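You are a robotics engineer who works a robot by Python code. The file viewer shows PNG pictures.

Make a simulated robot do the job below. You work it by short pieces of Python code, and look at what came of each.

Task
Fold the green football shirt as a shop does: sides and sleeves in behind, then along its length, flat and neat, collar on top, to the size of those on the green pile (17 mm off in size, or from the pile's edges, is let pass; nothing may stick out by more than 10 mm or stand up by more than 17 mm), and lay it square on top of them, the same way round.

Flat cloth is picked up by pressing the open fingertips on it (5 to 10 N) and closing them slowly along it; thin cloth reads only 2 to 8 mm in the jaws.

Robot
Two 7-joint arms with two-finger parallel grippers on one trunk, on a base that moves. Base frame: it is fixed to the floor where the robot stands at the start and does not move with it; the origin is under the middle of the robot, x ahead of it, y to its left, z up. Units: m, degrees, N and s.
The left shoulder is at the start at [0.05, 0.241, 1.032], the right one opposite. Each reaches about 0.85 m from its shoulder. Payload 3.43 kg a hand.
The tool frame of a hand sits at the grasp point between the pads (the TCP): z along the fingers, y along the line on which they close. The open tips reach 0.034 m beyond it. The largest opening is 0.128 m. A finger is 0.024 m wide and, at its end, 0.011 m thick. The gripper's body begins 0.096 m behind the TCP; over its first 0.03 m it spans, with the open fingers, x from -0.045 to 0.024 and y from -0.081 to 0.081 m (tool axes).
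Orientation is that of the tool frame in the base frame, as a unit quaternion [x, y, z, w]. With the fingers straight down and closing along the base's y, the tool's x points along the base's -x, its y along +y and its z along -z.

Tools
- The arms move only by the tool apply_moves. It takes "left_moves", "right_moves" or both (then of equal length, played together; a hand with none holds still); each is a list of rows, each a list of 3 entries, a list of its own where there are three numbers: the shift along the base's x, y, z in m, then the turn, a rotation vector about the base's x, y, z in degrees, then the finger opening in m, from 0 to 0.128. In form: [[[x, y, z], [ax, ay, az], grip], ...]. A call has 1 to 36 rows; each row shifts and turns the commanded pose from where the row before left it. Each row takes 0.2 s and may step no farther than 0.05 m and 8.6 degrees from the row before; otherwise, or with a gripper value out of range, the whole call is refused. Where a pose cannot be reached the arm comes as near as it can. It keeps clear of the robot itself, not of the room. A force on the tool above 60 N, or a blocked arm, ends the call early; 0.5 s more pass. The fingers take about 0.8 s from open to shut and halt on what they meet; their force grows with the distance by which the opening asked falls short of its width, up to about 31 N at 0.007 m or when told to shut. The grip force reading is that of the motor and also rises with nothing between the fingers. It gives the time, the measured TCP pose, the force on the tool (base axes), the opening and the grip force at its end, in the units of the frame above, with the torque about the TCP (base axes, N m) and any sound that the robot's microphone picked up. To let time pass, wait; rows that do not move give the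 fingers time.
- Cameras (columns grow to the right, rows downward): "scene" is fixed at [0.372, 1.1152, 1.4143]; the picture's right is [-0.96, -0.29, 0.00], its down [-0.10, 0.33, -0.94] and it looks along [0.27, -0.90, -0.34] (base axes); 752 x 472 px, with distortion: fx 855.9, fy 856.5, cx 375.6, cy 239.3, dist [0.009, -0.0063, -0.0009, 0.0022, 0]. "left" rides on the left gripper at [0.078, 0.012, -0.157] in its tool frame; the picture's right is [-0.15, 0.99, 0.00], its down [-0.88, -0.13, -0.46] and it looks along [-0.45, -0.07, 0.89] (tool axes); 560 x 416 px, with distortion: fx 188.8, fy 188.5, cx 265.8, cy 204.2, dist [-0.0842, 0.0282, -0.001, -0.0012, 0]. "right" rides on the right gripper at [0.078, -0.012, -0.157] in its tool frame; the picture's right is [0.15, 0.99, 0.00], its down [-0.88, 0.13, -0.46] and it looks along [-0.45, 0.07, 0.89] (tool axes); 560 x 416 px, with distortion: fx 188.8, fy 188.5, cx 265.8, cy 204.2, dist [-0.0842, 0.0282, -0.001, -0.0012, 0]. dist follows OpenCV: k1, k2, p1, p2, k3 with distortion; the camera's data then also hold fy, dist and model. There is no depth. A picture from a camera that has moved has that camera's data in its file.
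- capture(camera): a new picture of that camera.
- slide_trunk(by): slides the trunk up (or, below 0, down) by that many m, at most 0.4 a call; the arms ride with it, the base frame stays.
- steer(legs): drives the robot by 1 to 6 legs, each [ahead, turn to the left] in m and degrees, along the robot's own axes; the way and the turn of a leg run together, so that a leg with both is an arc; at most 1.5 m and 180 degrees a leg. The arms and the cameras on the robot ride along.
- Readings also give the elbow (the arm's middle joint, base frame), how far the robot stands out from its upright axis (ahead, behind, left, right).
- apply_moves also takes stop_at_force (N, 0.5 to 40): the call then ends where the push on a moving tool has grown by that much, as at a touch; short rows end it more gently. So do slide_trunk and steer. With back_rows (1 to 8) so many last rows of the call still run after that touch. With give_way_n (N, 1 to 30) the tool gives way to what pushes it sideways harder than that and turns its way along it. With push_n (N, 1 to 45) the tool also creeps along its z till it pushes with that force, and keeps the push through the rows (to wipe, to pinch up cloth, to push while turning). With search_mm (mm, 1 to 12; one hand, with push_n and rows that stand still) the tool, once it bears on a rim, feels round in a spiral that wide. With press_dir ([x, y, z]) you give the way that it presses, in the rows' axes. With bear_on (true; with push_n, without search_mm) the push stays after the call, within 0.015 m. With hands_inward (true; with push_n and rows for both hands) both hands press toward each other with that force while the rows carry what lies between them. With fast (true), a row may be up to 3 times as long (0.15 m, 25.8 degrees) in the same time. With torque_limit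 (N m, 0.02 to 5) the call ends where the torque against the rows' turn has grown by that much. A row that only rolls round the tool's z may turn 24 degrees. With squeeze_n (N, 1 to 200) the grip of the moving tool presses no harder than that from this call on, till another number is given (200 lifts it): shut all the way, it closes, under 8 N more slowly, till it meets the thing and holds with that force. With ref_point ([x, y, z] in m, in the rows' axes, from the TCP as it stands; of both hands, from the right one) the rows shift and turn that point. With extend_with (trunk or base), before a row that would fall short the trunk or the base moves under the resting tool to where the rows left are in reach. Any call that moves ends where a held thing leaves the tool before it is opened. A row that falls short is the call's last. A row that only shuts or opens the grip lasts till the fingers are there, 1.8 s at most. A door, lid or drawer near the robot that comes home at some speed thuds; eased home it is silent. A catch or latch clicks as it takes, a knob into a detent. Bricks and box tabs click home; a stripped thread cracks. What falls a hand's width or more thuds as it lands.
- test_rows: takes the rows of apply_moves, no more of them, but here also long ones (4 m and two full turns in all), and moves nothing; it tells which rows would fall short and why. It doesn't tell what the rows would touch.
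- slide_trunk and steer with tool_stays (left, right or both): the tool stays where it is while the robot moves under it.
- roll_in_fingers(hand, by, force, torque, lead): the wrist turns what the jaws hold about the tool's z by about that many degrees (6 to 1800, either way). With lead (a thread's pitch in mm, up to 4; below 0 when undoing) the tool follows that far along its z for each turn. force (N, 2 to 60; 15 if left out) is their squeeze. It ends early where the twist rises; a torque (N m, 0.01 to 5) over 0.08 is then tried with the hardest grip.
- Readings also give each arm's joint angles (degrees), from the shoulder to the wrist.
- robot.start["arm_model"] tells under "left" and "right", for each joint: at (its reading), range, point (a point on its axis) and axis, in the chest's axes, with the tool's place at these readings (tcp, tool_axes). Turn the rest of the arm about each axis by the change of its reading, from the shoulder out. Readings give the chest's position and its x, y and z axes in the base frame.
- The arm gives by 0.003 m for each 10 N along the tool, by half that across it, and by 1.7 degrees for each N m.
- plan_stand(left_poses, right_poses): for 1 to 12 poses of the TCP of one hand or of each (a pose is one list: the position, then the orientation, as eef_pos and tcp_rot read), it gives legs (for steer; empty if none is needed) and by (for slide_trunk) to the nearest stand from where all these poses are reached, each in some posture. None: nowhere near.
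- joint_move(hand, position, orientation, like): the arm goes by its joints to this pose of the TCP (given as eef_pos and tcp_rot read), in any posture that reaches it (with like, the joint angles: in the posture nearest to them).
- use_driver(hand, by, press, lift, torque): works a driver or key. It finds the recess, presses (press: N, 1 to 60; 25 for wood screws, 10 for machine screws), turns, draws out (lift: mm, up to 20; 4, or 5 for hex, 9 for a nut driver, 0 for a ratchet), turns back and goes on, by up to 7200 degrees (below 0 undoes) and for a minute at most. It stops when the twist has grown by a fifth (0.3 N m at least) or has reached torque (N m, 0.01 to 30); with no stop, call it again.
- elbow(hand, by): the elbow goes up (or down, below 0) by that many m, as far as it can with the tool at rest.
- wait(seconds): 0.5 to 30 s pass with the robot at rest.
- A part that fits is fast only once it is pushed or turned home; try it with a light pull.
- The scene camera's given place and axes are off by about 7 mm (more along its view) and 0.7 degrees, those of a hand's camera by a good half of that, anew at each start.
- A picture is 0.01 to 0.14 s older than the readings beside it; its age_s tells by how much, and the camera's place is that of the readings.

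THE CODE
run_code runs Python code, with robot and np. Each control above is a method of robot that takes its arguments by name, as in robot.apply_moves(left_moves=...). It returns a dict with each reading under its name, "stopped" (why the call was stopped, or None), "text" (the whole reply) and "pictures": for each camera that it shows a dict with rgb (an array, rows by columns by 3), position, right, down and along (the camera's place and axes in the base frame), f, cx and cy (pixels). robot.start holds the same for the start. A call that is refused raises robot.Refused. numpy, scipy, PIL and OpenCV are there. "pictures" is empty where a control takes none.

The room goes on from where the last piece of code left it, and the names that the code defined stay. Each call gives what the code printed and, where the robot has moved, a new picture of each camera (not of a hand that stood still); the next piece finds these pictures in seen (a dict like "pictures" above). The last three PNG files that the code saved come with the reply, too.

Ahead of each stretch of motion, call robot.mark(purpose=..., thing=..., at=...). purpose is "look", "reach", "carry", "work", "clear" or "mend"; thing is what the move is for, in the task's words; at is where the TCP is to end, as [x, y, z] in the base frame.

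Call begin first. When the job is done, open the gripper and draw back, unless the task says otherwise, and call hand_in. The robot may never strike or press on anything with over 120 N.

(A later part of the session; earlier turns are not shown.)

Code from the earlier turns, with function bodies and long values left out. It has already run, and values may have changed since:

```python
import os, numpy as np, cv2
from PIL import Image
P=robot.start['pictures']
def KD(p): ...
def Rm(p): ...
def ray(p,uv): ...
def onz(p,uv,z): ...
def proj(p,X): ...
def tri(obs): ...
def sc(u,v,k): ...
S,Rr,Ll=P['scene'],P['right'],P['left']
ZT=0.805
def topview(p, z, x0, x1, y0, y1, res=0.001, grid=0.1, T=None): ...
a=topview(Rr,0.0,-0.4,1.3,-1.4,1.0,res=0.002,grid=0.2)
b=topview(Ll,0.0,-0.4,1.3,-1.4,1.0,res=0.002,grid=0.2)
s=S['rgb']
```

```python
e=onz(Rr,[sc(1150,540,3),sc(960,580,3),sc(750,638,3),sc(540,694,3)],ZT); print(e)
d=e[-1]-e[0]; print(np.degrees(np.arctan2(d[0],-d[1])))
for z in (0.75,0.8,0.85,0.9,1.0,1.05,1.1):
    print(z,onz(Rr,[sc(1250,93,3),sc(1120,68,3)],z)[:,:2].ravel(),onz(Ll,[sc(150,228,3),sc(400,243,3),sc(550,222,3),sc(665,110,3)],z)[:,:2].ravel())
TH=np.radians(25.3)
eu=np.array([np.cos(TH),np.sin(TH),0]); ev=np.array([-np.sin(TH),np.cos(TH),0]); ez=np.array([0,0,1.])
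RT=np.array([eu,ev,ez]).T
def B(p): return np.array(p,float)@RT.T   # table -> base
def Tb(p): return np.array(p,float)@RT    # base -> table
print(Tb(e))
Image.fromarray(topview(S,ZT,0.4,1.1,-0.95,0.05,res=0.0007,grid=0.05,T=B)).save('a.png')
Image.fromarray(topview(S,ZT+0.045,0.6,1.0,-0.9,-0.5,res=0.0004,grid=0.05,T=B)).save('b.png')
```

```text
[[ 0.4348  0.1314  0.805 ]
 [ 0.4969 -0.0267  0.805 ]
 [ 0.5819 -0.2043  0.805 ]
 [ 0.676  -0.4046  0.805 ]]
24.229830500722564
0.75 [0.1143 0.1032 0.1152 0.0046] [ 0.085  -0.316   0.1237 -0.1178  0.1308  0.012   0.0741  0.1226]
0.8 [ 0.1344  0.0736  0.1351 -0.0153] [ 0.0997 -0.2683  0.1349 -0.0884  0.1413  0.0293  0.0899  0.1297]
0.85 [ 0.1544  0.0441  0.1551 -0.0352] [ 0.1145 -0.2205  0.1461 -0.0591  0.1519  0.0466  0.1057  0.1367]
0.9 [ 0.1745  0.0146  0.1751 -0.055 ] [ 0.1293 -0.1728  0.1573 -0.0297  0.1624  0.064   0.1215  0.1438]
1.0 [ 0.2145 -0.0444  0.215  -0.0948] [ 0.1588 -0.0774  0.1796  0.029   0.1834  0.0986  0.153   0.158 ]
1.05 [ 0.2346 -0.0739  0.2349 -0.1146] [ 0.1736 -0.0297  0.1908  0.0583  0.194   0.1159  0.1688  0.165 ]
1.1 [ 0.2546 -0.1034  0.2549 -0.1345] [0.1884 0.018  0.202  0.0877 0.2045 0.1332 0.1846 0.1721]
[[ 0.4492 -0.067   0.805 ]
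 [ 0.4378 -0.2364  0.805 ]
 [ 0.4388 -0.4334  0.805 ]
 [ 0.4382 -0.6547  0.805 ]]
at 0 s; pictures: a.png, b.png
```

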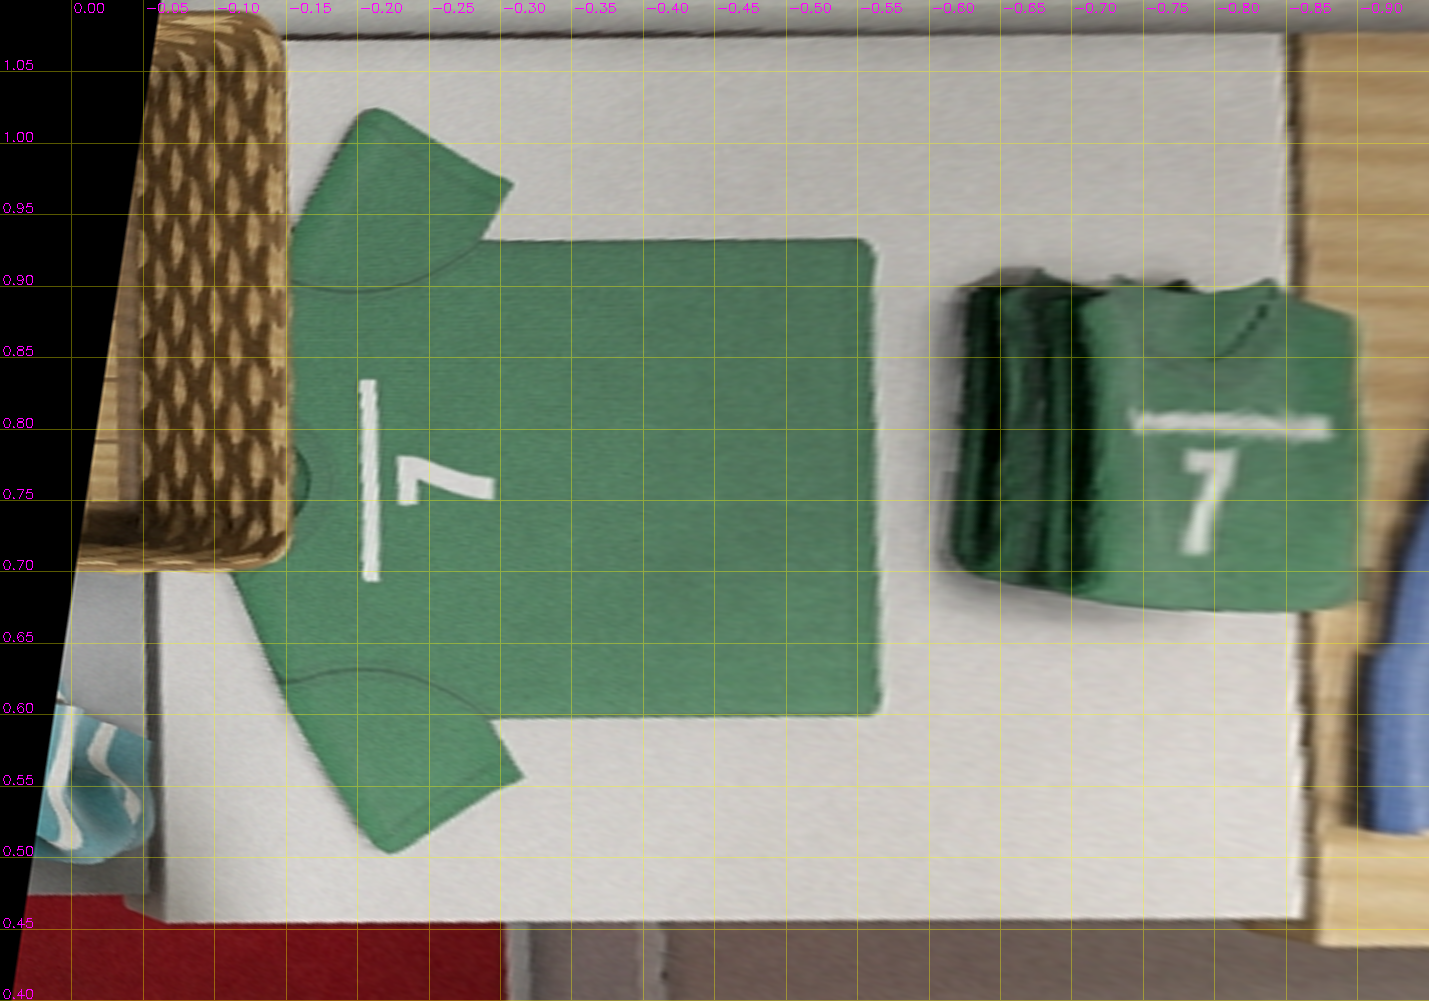

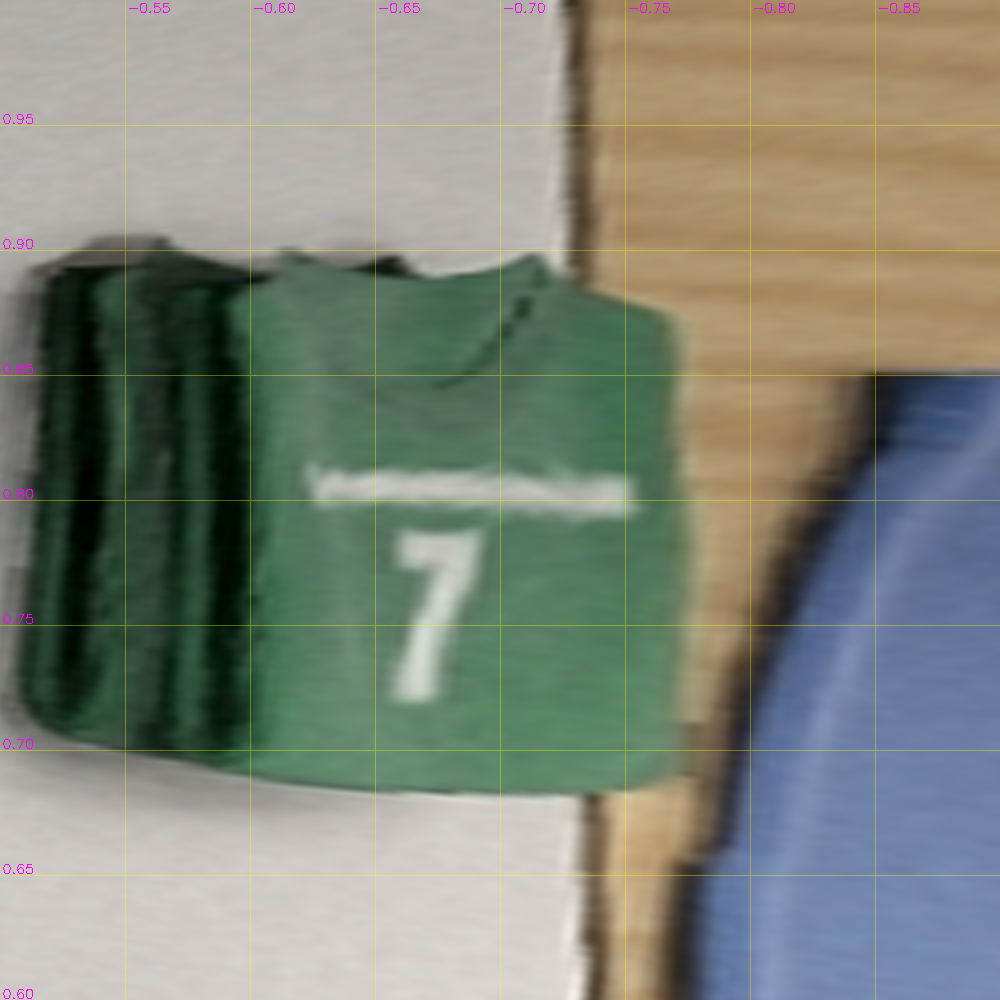

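```python
def simlegs(legs,x=-0.0004,y=-0.001,h=0.1):
    h=np.radians(h)
    for L,t in legs:
        t=np.radians(t)
        if abs(t)<1e-6: x+=L*np.cos(h); y+=L*np.sin(h)
        else:
            R=L/t; x+=R*(np.sin(h+t)-np.sin(h)); y+=-R*(np.cos(h+t)-np.cos(h)); h+=t
    return Tb([x,y,0])[:2],np.degrees(h-TH)
from scipy.optimize import fsolve
f=lambda q: simlegs([[0,-50.0],[q[0],0],[q[1],75.2]])[0]-np.array([0.25,-0.47])
q=fsolve(f,[0.39,0.2]); legs=[[0,-50.0],[float(q[0]),0],[float(q[1]),75.2]]
print(legs,simlegs(legs))
def show(r):
    for k in ('stopped','time','robot x, y, heading','chest position','stands out'): 
        if k in r: print(k,r[k],end='; ')
    print()
    for h in ('left','right'):
        if h+'_eef_pos' in r:
            print(h,'T',Tb(r[h+'_eef_pos']),'F',np.round(Tb(r[h+'_wrist_force']),1),'w',r[h+'_gripper_width'],'gf',r[h+'_finger_force'],'q',r[h+'_joint angles'],'elb',np.round(Tb(r[h+'_elbow']),3))
robot.mark(purpose='reach',thing='green football shirt',at=[float(x) for x in B([0.57,-0.28,1.13])])
r=robot.steer(legs=legs); show(r); print(r['text'])
```

```text
[[0, -50.0], [0.35856644716121944, 0], [0.21611091424360063, 75.2]] (array([ 0.25, -0.47]), np.float64(3.1805546814635168e-15))
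stopped None; time 7.9; robot x, y, heading [0.4294, -0.316, 25.2]; chest position [0.4277, -0.3169, 1.0316]; stands out [0.45, 0.28, 0.48, 0.46]; 
left T [ 0.5722 -0.2811  1.1316] F [0.  1.7 0.4] w 0.1279 gf 0.1 q [160.3, 36.8, -116.4, 96.7, 145.1, -105.5, 54.3] elb [ 0.397 -0.057  1.272]
right T [ 0.65   -0.6563  1.1034] F [-1.2  1.2 -0.4] w 0.1279 gf 0.1 q [153.9, 30.5, -123.9, 87.5, -38.8, 99.5, -135.3] elb [ 0.433 -0.854  1.274]
time: 7.9
left_eef_pos: [0.6375, -0.0096, 1.1316]
left_tcp_rot: [-0.22, 0.976, 0.001, -0.001]
left_wrist_force: [-0.7, 1.5, 0.4]
left_torque: [-0.4, -0.07, 0.11]
left_gripper_width: 0.1279
left_finger_force: 0.1
left_joint angles: [160.3, 36.8, -116.4, 96.7, 145.1, -105.5, 54.3]
left_elbow: [0.383, 0.1179, 1.272]
right_eef_pos: [0.8681, -0.3156, 1.1034]
right_tcp_rot: [-0.218, 0.976, 0.001, 0.0]
right_wrist_force: [-1.6, 0.6, -0.4]
right_torque: [-0.15, -0.29, 0.03]
right_gripper_width: 0.1279
right_finger_force: 0.1
right_joint angles: [153.9, 30.5, -123.9, 87.5, -38.8, 99.5, -135.3]
right_elbow: [0.756, -0.587, 1.274]
trunk travel left (down, up): [-0.203, 0.198]
robot x, y, heading: [0.4294, -0.316, 25.2]
stands out: [0.45, 0.28, 0.48, 0.46]
chest position: [0.4277, -0.3169, 1.0316]
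chest axes: [[0.9042, 0.427, 0.0002], [-0.427, 0.9042, 0.0], [-0.0002, -0.0001, 1.0]]
at 8 s; pictures: scene, right, left
```

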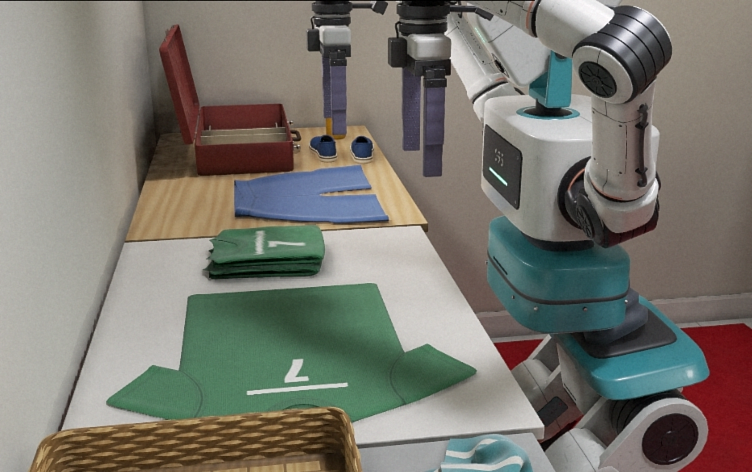

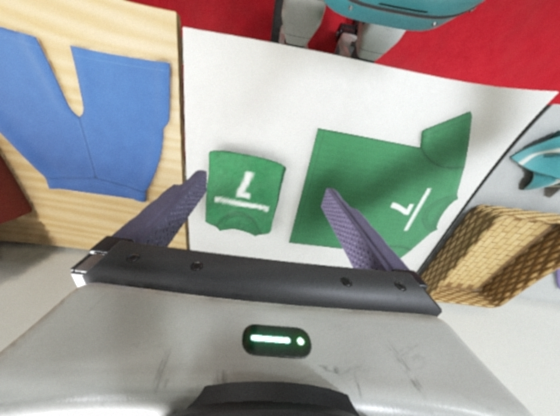

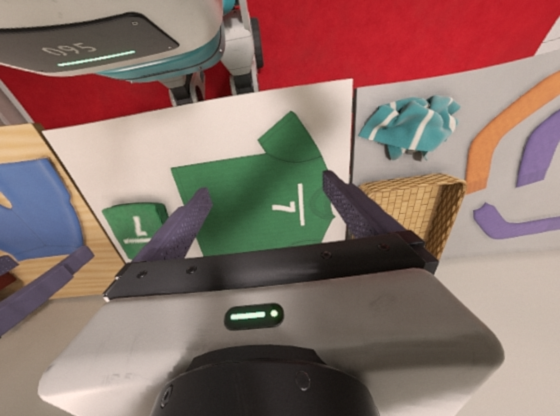

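```python
def cap(name,n=6):
    ims=[];p=None
    for i in range(n):
        r=robot.capture(camera=name); p=dict(r['pictures'][name]); ims.append(p['rgb'].astype(np.float32))
    p['rgb']=np.clip(np.mean(ims,0)+.5,0,255).astype(np.uint8); p['std']=float(np.std(ims,0).mean())
    return p
S1,R1,L1=cap('scene'),cap('right'),cap('left'); print(S1['std'],R1['std'],L1['std'])
Image.fromarray(topview(R1,ZT,0.4,1.1,-0.95,0.1,res=0.0007,grid=0.05,T=B)).save('a.png')
Image.fromarray(topview(L1,ZT,0.4,1.1,-0.95,0.1,res=0.0007,grid=0.05,T=B)).save('b.png')
Image.fromarray(R1['rgb'][90:290,180:500]).resize((1600,1000),Image.BICUBIC).save('c.png')
```

```text
1.5590482950210571 4.322450637817383 3.7550556659698486
at 8 s; pictures: a.png, b.png, c.png
```

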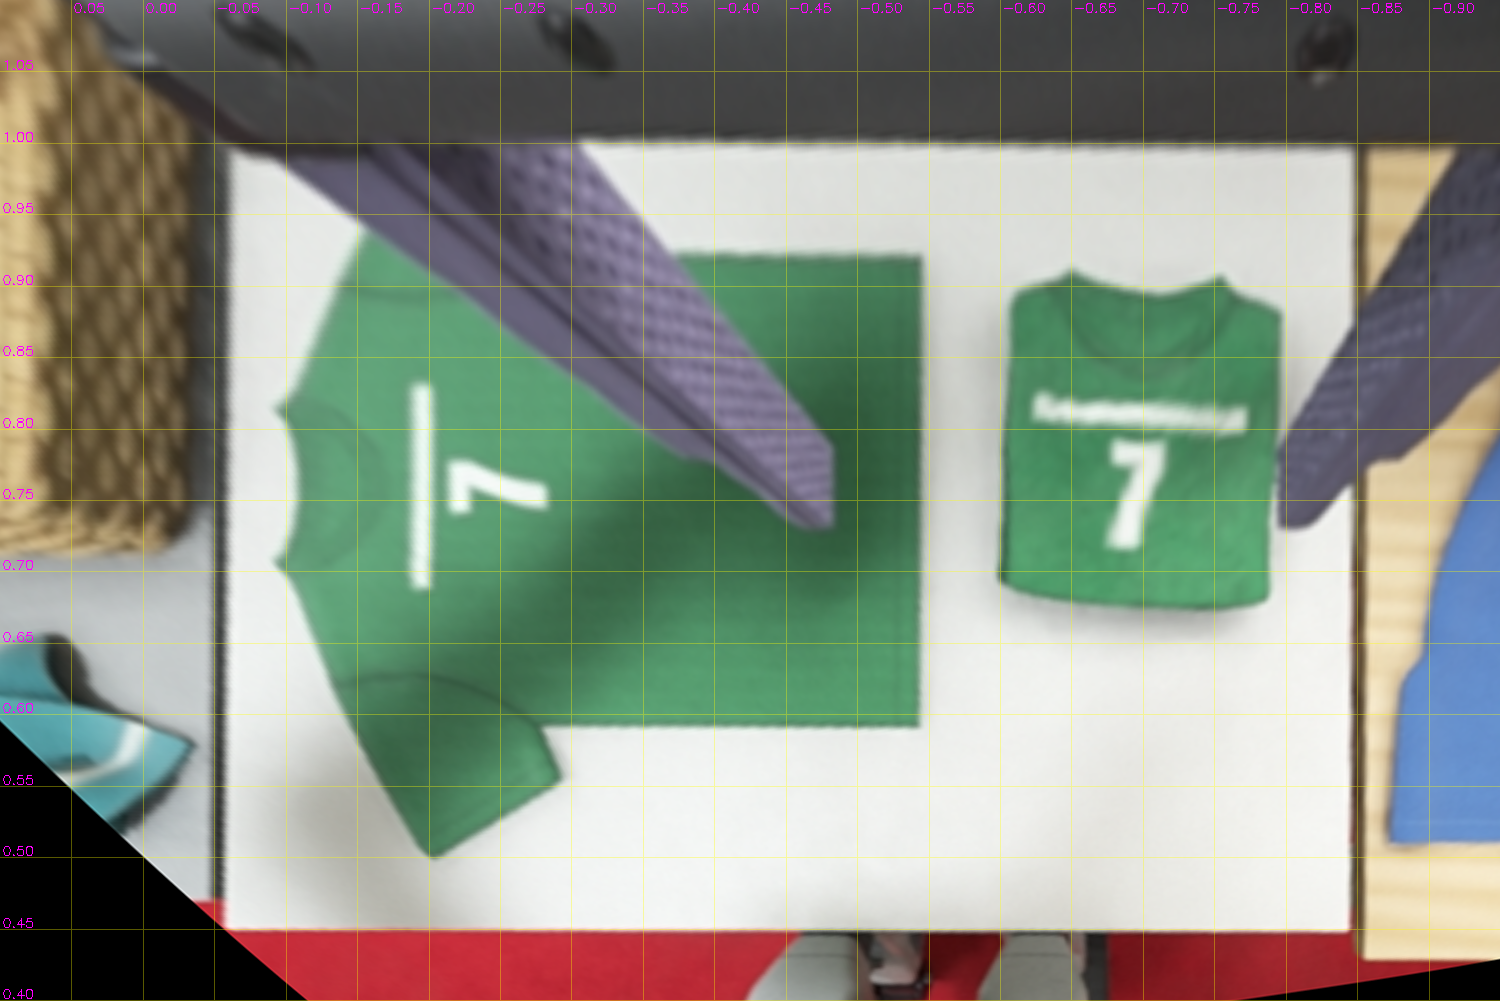

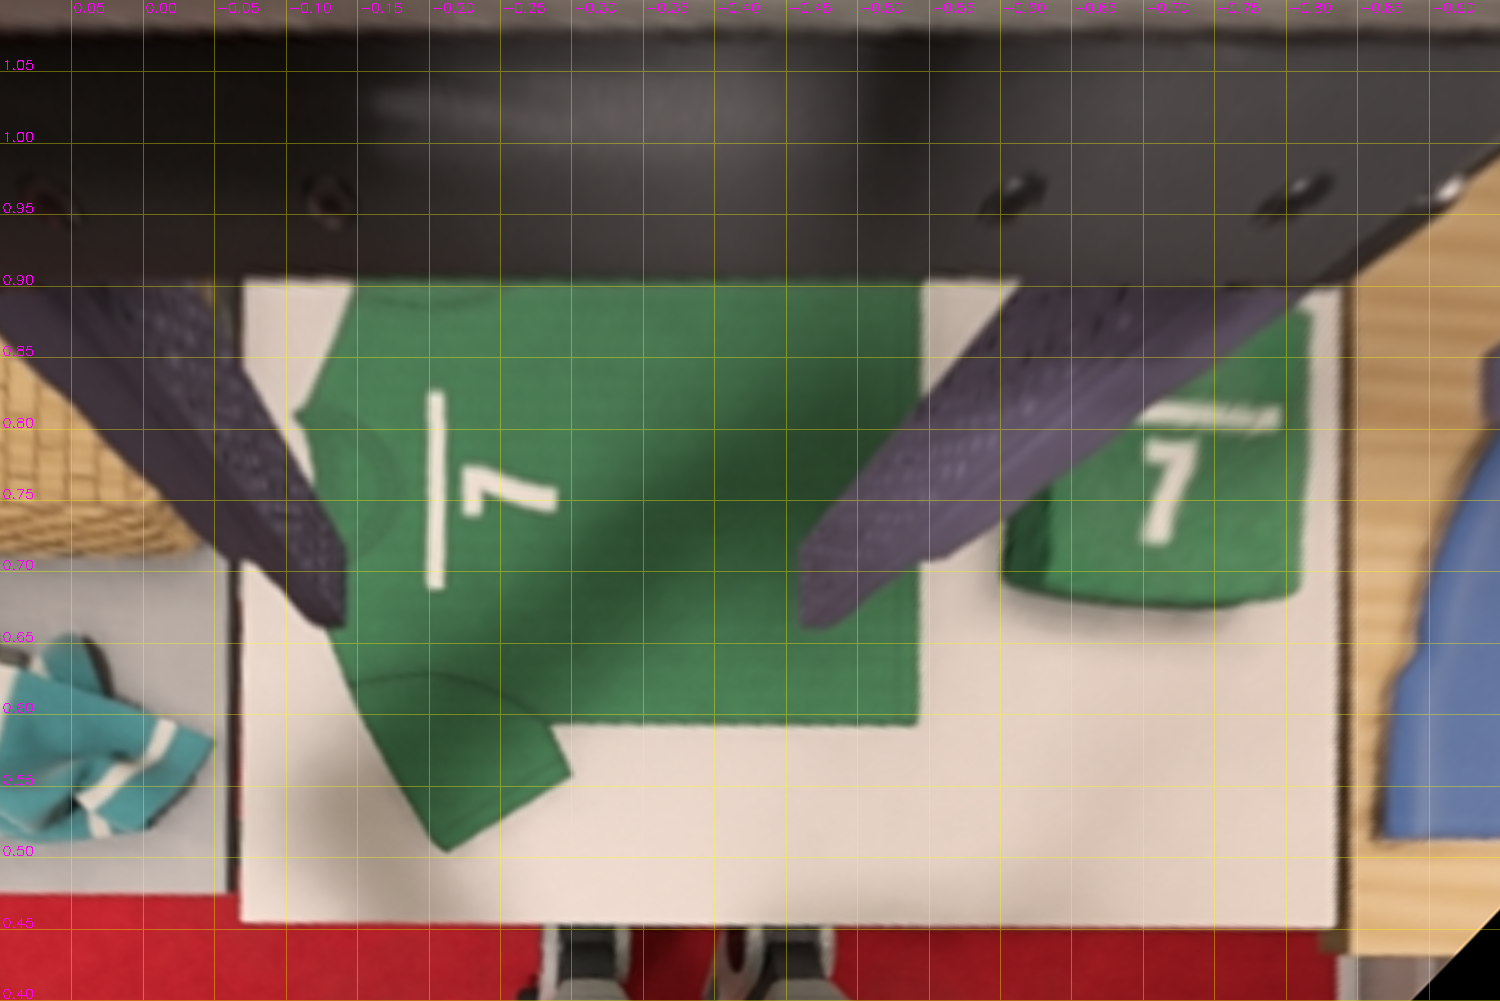

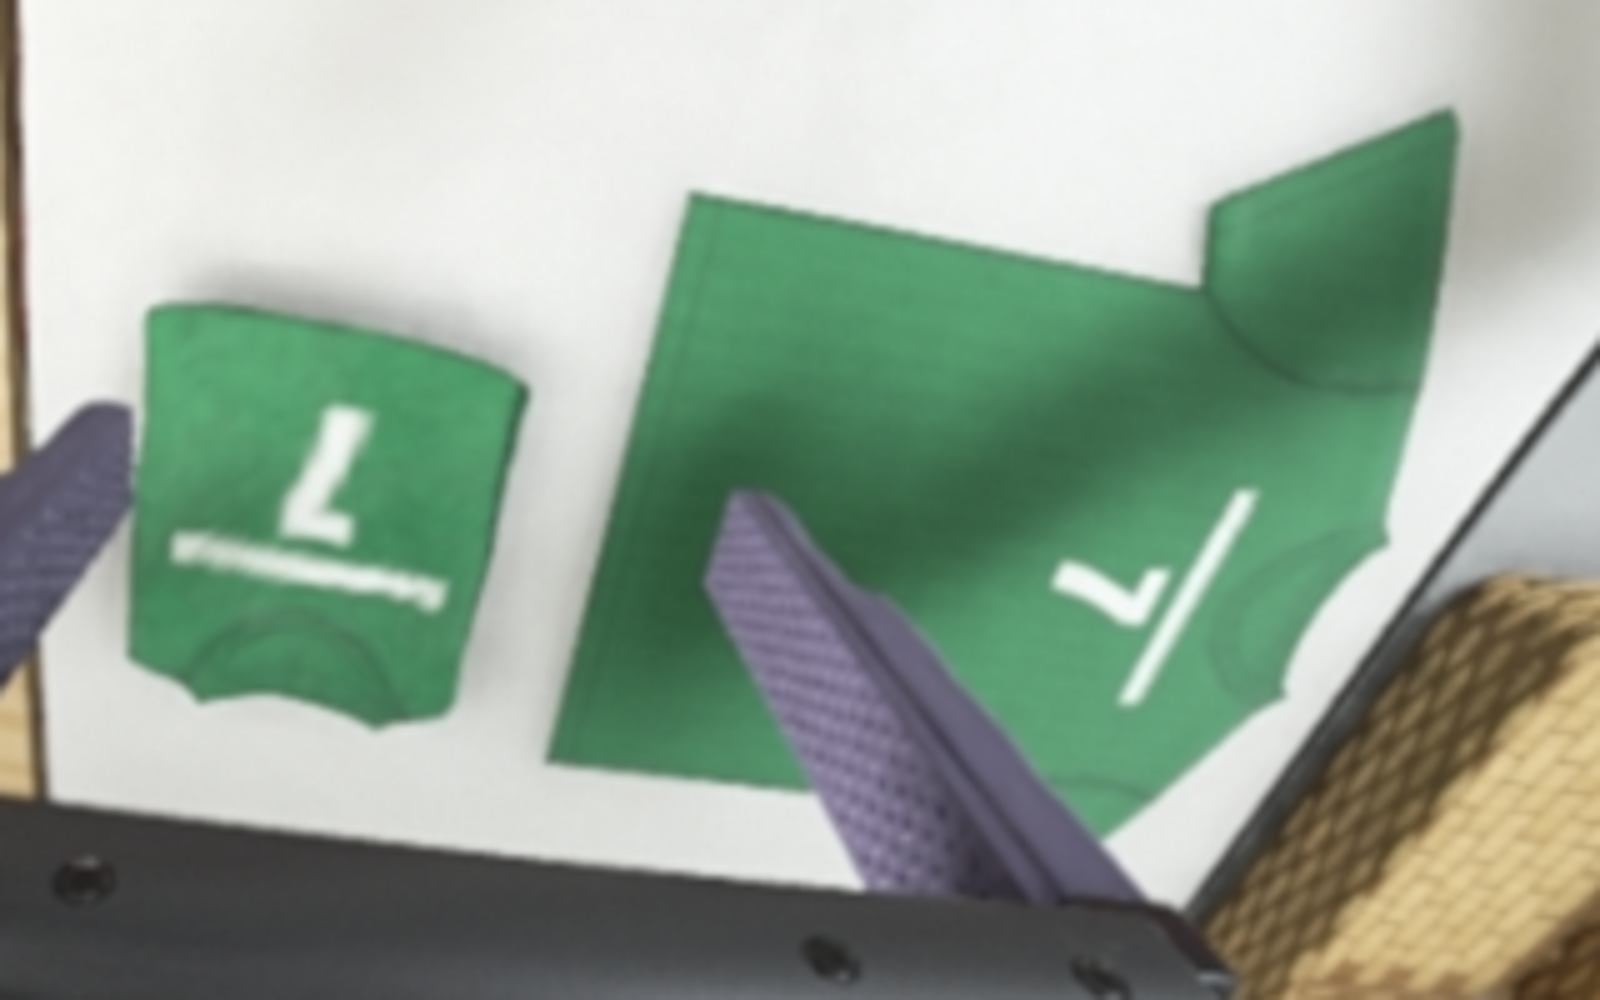

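```python
from scipy.optimize import least_squares
from scipy.spatial.transform import Rotation as Rot
def patch(p,c,half,res=0.0005):
    xs=np.arange(half,-half-1e-9,-res)
    X,Y=np.meshgrid(c[0]+xs,c[1]+xs,indexing='ij')
    uv=proj(p,B(np.c_[X.ravel(),Y.ravel(),np.full(X.size,c[2])])).astype(np.float32).reshape(X.shape+(2,))
    return cv2.remap(np.ascontiguousarray(p['rgb']),uv[...,0],uv[...,1],cv2.INTER_CUBIC)
def chan(im,kind):
    im=im.astype(np.float32)+5
    if kind=='g': c=np.log(im[...,0])           # green vs white: red channel
    elif kind=='t': c=np.log(im[...,1])         # table vs red floor: green channel
    return cv2.GaussianBlur(c,(0,0),2.0)
def match(pr,p,c,kind='g',h=0.016,s=0.03,res=0.0005):
    t=chan(patch(pr,c,h,res),kind); im=chan(patch(p,c,h+s,res),kind)
    m=cv2.matchTemplate(im,t,cv2.TM_CCOEFF_NORMED); i,j=np.unravel_index(m.argmax(),m.shape)
    n=(m.shape[0]-1)/2
    cc=np.array([c[0]-(i-n)*res,c[1]-(j-n)*res,c[2]])
    return proj(p,B(cc))[0],m.max(),cc
views={'R1':R1,'L1':L1,'S':S1,'R0':Rr,'L0':Ll}
feats={ # name: (pos in R1 top view, views, kind)
'hemN':([0.592,-0.543,ZT],['L1','S'],'g'),'hemF':([0.922,-0.545,ZT],['S'],'g'),
'slN1':([0.555,-0.293,ZT],['L1','S','R0','L0'],'g'),'slN2':([0.499,-0.203,ZT],['L1','S','L0'],'g'),
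'pitN':([0.592,-0.279,ZT],['L1','S','R0'],'g'),'barN':([0.689,-0.194,ZT],['L1','S'],'g'),'barF':([0.831,-0.194,ZT],['L1','S'],'g'),
'7a':([0.76,-0.222,ZT],['L1','S'],'g'),'7b':([0.753,-0.28,ZT],['L1','S'],'g'),'neckF':([0.814,-0.093,ZT],['L1'],'g'),
'tNL':([0.449,-0.057,ZT],['L1','S','R0','L0'],'t'),
'p7a':([0.764,-0.692,0.84],['L1','S'],'g'),'p7b':([0.708,-0.684,0.84],['L1','S'],'g'),'pbarR':([0.789,-0.762,0.84],['L1','S'],'g'),'pbarL':([0.797,-0.626,0.84],['S'],'g')}
OBS=[]
for n,(c,vs,k) in feats.items():
    OBS.append((n,'R1',proj(R1,B(c))[0]))
    for v in vs:
        uv,sco,cc=match(R1,views[v],np.array(c),k,h=0.016 if k=='g' else 0.012)
        print(n,v,np.round(uv,1),round(sco,3),np.round((cc-c)[:2]*1000,1))
        OBS.append((n,v,uv))
```

```text
hemN L1 [170.  167.7] 0.998 [1. 1.]
hemN S [375.  282.6] 0.98 [  8. -22.]
hemF S [187.4 294.7] 0.971 [ 12.  -15.5]
slN1 L1 [257.8 139.5] 0.995 [ 3.  -5.5]
slN1 S [427.5 344.3] 0.973 [  1.  -19.5]
slN1 R0 [307.  232.6] 0.995 [-0.5 -1. ]
slN1 L0 [214.4 247.8] 0.989 [-3.5  2.5]
slN2 L1 [290.7 110.3] 0.998 [ 4.5 -8.5]
slN2 S [478.  370.6] 0.974 [  1.5 -17. ]
slN2 L0 [224.  224.6] 0.995 [-0.5 -2.5]
pitN L1 [265.3 152.7] 0.994 [ 1. -6.]
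pitN S [403.6 351.8] 0.987 [  5.  -14.5]
pitN R0 [314. 241.] 0.984 [ 0.  -0.5]
barN L1 [299.7 183.3] 0.989 [ -0.5 -10. ]
barN S [346.8 384.3] 0.948 [  5. -15.]
barF L1 [302.7 225.1] 0.981 [-4.5 -9.5]
barF S [246.9 392.7] 0.921 [  3.  -12.5]
7a L1 [292.  206.5] 0.994 [-3. -9.]
7a S [295.7 378.7] 0.974 [  4.5 -13.5]
7b L1 [272.6 207. ] 0.996 [-2.5 -7. ]
7b S [297.3 359.5] 0.963 [  5.5 -13. ]
neckF L1 [334.  216.9] 0.913 [ -2.5 -14.5]
tNL L1 [351.3  78.2] 0.906 [  6.  -13.5]
tNL S [543.7 428.2] 0.807 [ 7.5 -3. ]
tNL R0 [395.  175.1] 0.984 [-3.5 22. ]
tNL L0 [251.5 188.4] 0.885 [-0.5 -9. ]
p7a L1 [141.4 232.4] 0.988 [-3.5  7.5]
p7a S [273.3 243.9] 0.977 [13.  -7.5]
p7b L1 [135.7 216.6] 0.991 [-2.  8.]
p7b S [303.1 243.9] 0.955 [12.5 -7. ]
pbarR L1 [124.4 241.4] 0.994 [-3.5  6.5]
pbarR S [259.  230.9] 0.974 [ 13.5 -16.5]
pbarL S [258.7 253.8] 0.893 [  9.  -24.5]
at 8 s; pictures: none, as the robot has not moved
```

```python
camof={'R1':'right','R0':'right','L1':'left','L0':'left','S':'scene'}
COR={c:np.zeros(6) for c in ('left','right','scene')}
def corr(p,c6):
    q=dict(p); R=Rm(p); U,_,Vt=np.linalg.svd(R); R=U@Vt
    q['position']=np.array(p['position'])+c6[:3]@R
    R2=Rot.from_rotvec(c6[3:]).as_matrix()@R
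    q['right'],q['down'],q['along']=R2
    return q
O=[o for o in OBS if not (o[0]=='tNL' and o[1] in('R0','S'))]
O+= [('tNL','R0',np.array(sc(1158,540,3))),('tNL','S',np.array(sc(1087,853,2)))]
names=list(feats)
def unpack(x):
    C={'left':x[0:6],'right':x[6:12],'scene':x[12:18]}; zt=x[18]; pts={}
    for i,n in enumerate(names):
        q=x[19+3*i:22+3*i].copy(); pts[n]=q
    return C,zt,pts
def res(x):
    C,zt,pts=unpack(x); out=[]
    V={v:corr(views[v],C[camof[v]]) for v in views}
    for n,v,uv in O:
        w=(0.3 if v!='S' else 0.7)*(3 if n in('tNL','neckF') else 1)
        out+=list((proj(V[v],B(pts[n]))[0]-uv)/w)
    for n in names:
        if n[0]!='p' or n=='pitN': out.append((pts[n][2]-zt-(0 if n=='tNL' else 0.003))/0.0007)
        else: out.append(0)
    for c in ('left','right'): out+=list(C[c][:3]/0.0025)+list(C[c][3:]/np.radians(0.3))
    out+=list(C['scene'][:3]/np.array([0.005,0.005,0.01]))+list(C['scene'][3:]/np.radians(0.5))
    return np.array(out)
x0=np.r_[np.zeros(18),ZT,np.concatenate([feats[n][0] for n in names])]
sol=least_squares(res,x0,loss='soft_l1'); C,zt,pts=unpack(sol.x)
cov=np.linalg.inv(sol.jac.T@sol.jac)
print('zt',zt,np.sqrt(cov[18,18]),sol.cost)
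for c in C: print(c,C[c][:3]*1000,np.degrees(C[c][3:]))
for n in names: print(n,pts[n])
print(np.round(res(sol.x)[:2*len(O)],1))
COR={c:C[c].copy() for c in C}
R1c,L1c,S1c=corr(R1,COR['right']),corr(L1,COR['left']),corr(S1,COR['scene'])
Image.fromarray(topview(R1c,pts['p7a'][2],0.64,0.94,-0.84,-0.54,res=0.0003,grid=0.02,T=B)).save('a.png')
Image.fromarray(topview(R1c,zt+0.002,0.46,1.0,-0.6,-0.02,res=0.0005,grid=0.05,T=B)).save('b.png')
```

```text
zt 0.7964043611648107 0.0032105938943959946 15.790658256482732
left [-0.2204  0.1159 -5.3949] [ 0.0664 -0.073   0.2056]
right [ 0.1378 -0.3566  1.8578] [0.0683 0.6691 0.3263]
scene [-2.3946  2.298   5.0536] [ 0.3257 -0.3321 -0.362 ]
hemN [ 0.5944 -0.548   0.7995]
hemF [ 0.9267 -0.5499  0.7995]
slN1 [ 0.5569 -0.2991  0.7992]
slN2 [ 0.5015 -0.2105  0.7993]
pitN [ 0.5939 -0.2852  0.799 ]
barN [ 0.6908 -0.2018  0.7995]
barF [ 0.8315 -0.2013  0.7996]
7a [ 0.7612 -0.2292  0.7994]
7b [ 0.7547 -0.2863  0.7994]
neckF [ 0.8152 -0.1025  0.7994]
tNL [ 0.4514 -0.0651  0.7966]
p7a [ 0.7699 -0.698   0.8296]
p7b [ 0.7132 -0.6898  0.829 ]
pbarR [ 0.7948 -0.7692  0.8319]
pbarL [ 0.7996 -0.631   0.8367]
[-0.1  0.5 -0.2  0.   1.7  0.4 -0.1  0.2  0.3  0.4  0.2 -0.2 -0.2 -1.  -2.   1.4  0.9  0.7 -1.2  0.7  0.3  0.3 -0.1 -0.2 -1.8 -0.1 -0.4 -0.6  0.1
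 -0.2  0.   0.5  0.6 -0.4  0.1  0.2 -0.4  0.2  0.3  0.1  0.8  0.   0.3 -0.6 -0.3 -0.1 -1.   0.2 -0.1 -0.4  0.2  0.4  0.1  0.  -0.2 -0.2  0.3  0.2
  0.2 -0.2 -0.2  0.1  0.2 -0.3 -0.4 -0.   0.2  0.   1.2 -0.7 -0.1 -0.4  0.4  0.2 -0.1 -0.4 -0.2  0.2  0.2 -0.3  0.2 -0.3 -0.1 -0.3  0.2  0.3  0.
 -0.2  0.  -0.1 -0.2 -0.1 -0.3 -0.2  0.4 -1.1]
at 8 s; pictures: a.png, b.png
```

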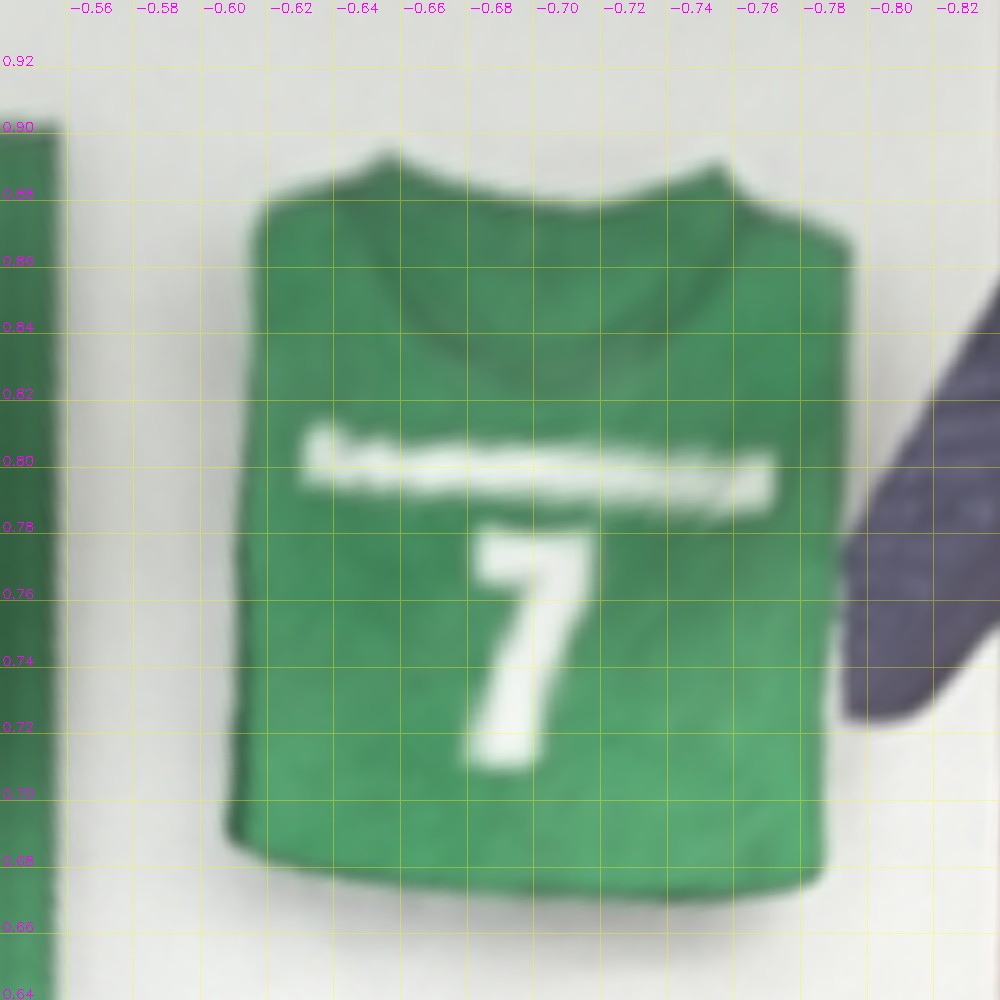

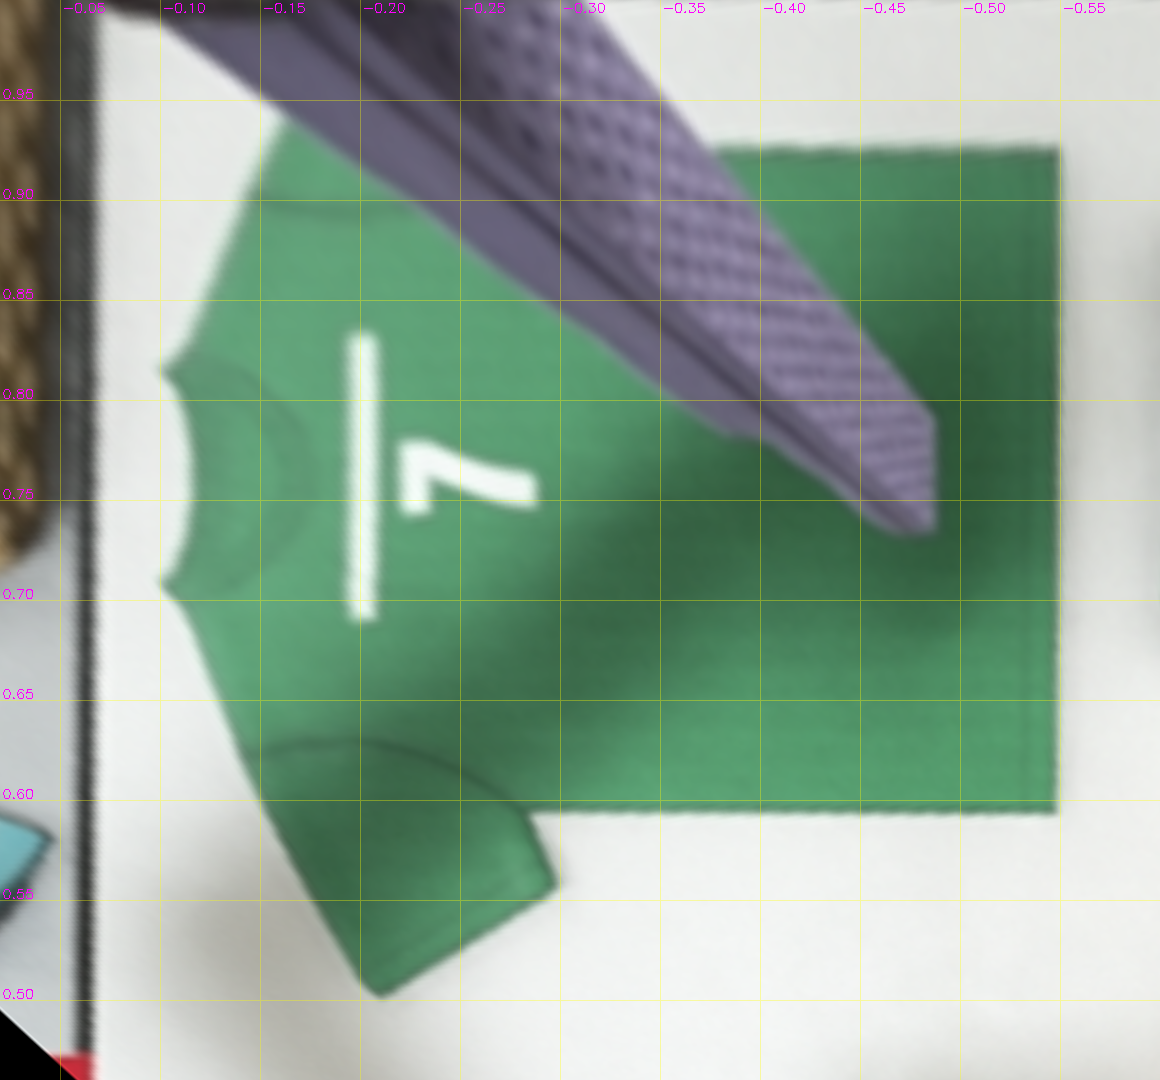

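```python
from scipy.spatial.transform import Slerp
from scipy.interpolate import PchipInterpolator, CubicSpline
ZT=0.797; TIP=0.034
RTr=Rot.from_matrix(RT)
def ori(yaw,tu=0.,tv=0.):
    # table frame; yaw = direction of tool x; tu/tv: fingers lean to point toward +u / +v (degrees)
    return Rot.from_rotvec(np.radians([tv,-tu,0]))*Rot.from_euler('z',yaw,degrees=True)*Rot.from_matrix(np.diag([1.,-1,-1]))
def par(R):
    z=R.as_matrix()[:,2]; ax=np.cross([0,0,-1.],z); s=np.linalg.norm(ax)
    rv=ax/s*np.arctan2(s,-z[2]) if s>1e-9 else np.zeros(3)
    x=(Rot.from_rotvec(rv).inv()*R).as_matrix()[:,0]
    return np.degrees(np.arctan2(x[1],x[0])),-np.degrees(rv[1]),np.degrees(rv[0])
ST={}; GR={'left':0.128,'right':0.128}
def upd(r):
    global ST; ST=r; return r
def state(h):
    R=RTr.inv()*Rot.from_quat(ST[h+'_tcp_rot']); p=Tb(ST[h+'_eef_pos'])+R.apply([0,0,TIP])
    return np.r_[p,par(R),GR[h]]     # tip u,v,z, yaw,tu,tv, grip
def pose(w):
    R=ori(*w[3:6]); return B(w[:3]-R.apply([0,0,TIP])),RTr*R
def path(h,wps,n,ease=True,ts=None,w0=None):
    w0=state(h) if w0 is None else np.array(w0,float)
    W=np.array([w0]+[np.array(w,float) for w in wps])
    W[0,3]+=360*np.round((W[1,3]-W[0,3])/360)
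    if ts is None:
        d=np.linalg.norm(np.diff(W[:,:3],axis=0),axis=1)+1e-4+0.001*np.linalg.norm(np.diff(W[:,3:6],axis=0),axis=1); ts=np.r_[0,np.cumsum(d)]/d.sum()
    else: ts=np.r_[0,ts]/ts[-1]
    f=PchipInterpolator(ts,W,axis=0)
    t=np.linspace(0,1,n+1)
    if ease:
        a=min(0.35,2.5/n); tt=np.linspace(0,1,2001); v=np.minimum(1,np.minimum(tt,1-tt)/a); s=np.cumsum(v); s=(s-s[0])/(s[-1]-s[0]); t=np.interp(t,tt,s)
    return f(t)
def rows(Wp):
    out=[];p0,R0=pose(Wp[0])
    for w in Wp[1:]:
        p,R=pose(w); out.append([[float(x) for x in p-p0],[float(x) for x in np.degrees((R*R0.inv()).as_rotvec())],float(np.clip(w[6],0,0.128))]); p0,R0=p,R
    return out
def mx(rw): return round(max(np.linalg.norm(r[0]) for r in rw),4),round(max(np.linalg.norm(r[1]) for r in rw),2)
def rep(r):
    print('stopped',r.get('stopped'),'t',r.get('time'),'base',r.get('robot x, y, heading'),'chest z',r.get('chest position',[0,0,0])[2])
    for h in ('left','right'):
        print(' ',h,np.round(state(h)[:3],4),np.round(state(h)[3:6],1),'F',np.round(Tb(r[h+'_wrist_force']),1),'w',r[h+'_gripper_width'],'gf',r[h+'_finger_force'],'q',r[h+'_joint angles'],'elb',np.round(Tb(r[h+'_elbow']),2))
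    extra=[l for l in r['text'].split('\n') if not any(l.startswith(k) for k in ('time','left_','right_','trunk','robot x','stands','chest'))]
    if extra: print('  >>',extra)
def go(L=None,R=None,**kw):
    a={}
    if L is not None: a['left_moves']=rows(L)
    if R is not None: a['right_moves']=rows(R)
    r=robot.apply_moves(**a,**kw)
    if L is not None: GR['left']=float(L[-1][6])
    if R is not None: GR['right']=float(R[-1][6])
    upd(r); rep(r); return r
def test(L=None,R=None):
    a={}
    if L is not None: a['left_moves']=rows(np.array(L,float))
    if R is not None: a['right_moves']=rows(np.array(R,float))
    r=robot.test_rows(**a); print(r['text']); return r
def mark(purpose,thing,w): robot.mark(purpose=purpose,thing=thing,at=[float(x) for x in pose(np.array(w,float))[0]])
upd(r); print(state('left'),state('right'))
UF=0.8505; VL=-0.139; VR=-0.535
def both(seq): 
    return [[u,VL,z,90,t,0,g] for u,z,t,g in seq],[[u,VR,z,270,t,0,g] for u,z,t,g in seq]
seq=[(UF,ZT+0.03,0,0.04),(UF,ZT,0,0.04),(UF+0.01,ZT+0.1,15,0),(0.9,ZT+0.25,40,0),(0.99,ZT+0.37,65,0),(0.9,ZT+0.27,55,0),(0.78,ZT+0.16,45,0),(0.68,ZT+0.07,30,0),(0.60,ZT+0.015,18,0),(0.578,ZT+0.008,14,0)]
l,rr=both(seq); sl=state('left'); sr=state('right'); sl[3]%=360; sr[3]%=360
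test([sl]+l,[sr]+rr)
```

```text
[   0.5722   -0.281     1.0976 -179.8945   -0.0868    0.1368    0.128 ] [  0.65    -0.6563   1.0694 179.8819   0.0252   0.1118   0.128 ]
right hand would fall short: row 1, 2, 3, 4, 5, 6, 7, 8 (row 1: joint 6, 7 at its end (1 is at the shoulder); short by 0.153 m and 41.0 degrees; another posture of the arm reaches the last pose; with extend_with the robot looks for a place from which the rows are in reach)
at 8 s; pictures: scene
```

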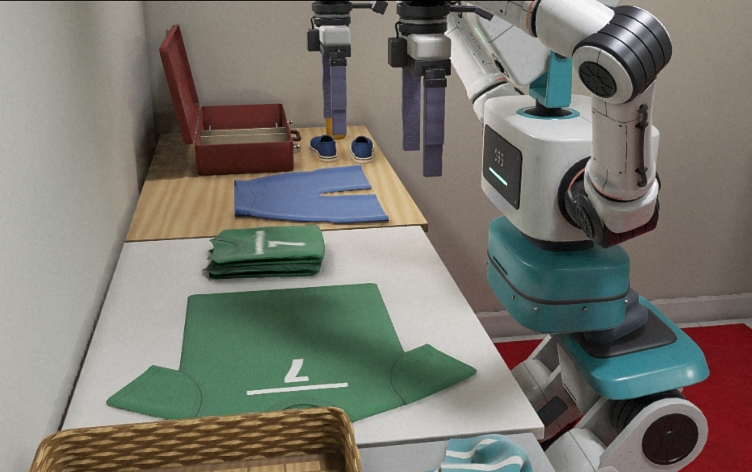

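```python
def both(seq): 
    return [[u,VL,z,90,t,0,g] for u,z,t,g in seq],[[u,VR,z,90,t,0,g] for u,z,t,g in seq]
l,rr=both(seq)
test([sl]+l,[sr]+rr)
Image.fromarray(L1['rgb'][150:290,320:500]).resize((1260,980),Image.BICUBIC).save('a.png')
Image.fromarray(R1['rgb'][180:330,400:560]).resize((1120,1050),Image.BICUBIC).save('b.png')
for z in (0.85,0.87,0.89,0.91):
    print(z,Tb(onz(S1c,[sc(400,835,2),sc(660,815,2),sc(130,868,2)],z))[:,:2].ravel(),Tb(onz(R1c,[(463,210),(440,245),(425,275)],z))[:,:2].ravel())
```

```text
every row is in reach
0.85 [ 0.8863 -0.0669  0.7294 -0.0639  1.0409 -0.0565] [ 0.7214 -0.1269  0.838  -0.1203  0.9588 -0.0967]
0.87 [ 0.8838 -0.0343  0.7324 -0.0314  1.0328 -0.0243] [ 0.714  -0.1533  0.825  -0.147   0.9399 -0.1246]
0.89 [ 0.8812 -0.0018  0.7355  0.001   1.0248  0.0078] [ 0.7067 -0.1797  0.812  -0.1737  0.921  -0.1524]
0.91 [0.8787 0.0308 0.7385 0.0334 1.0167 0.04  ] [ 0.6994 -0.206   0.799  -0.2004  0.9021 -0.1803]
at 8 s; pictures: scene, a.png, b.png
```

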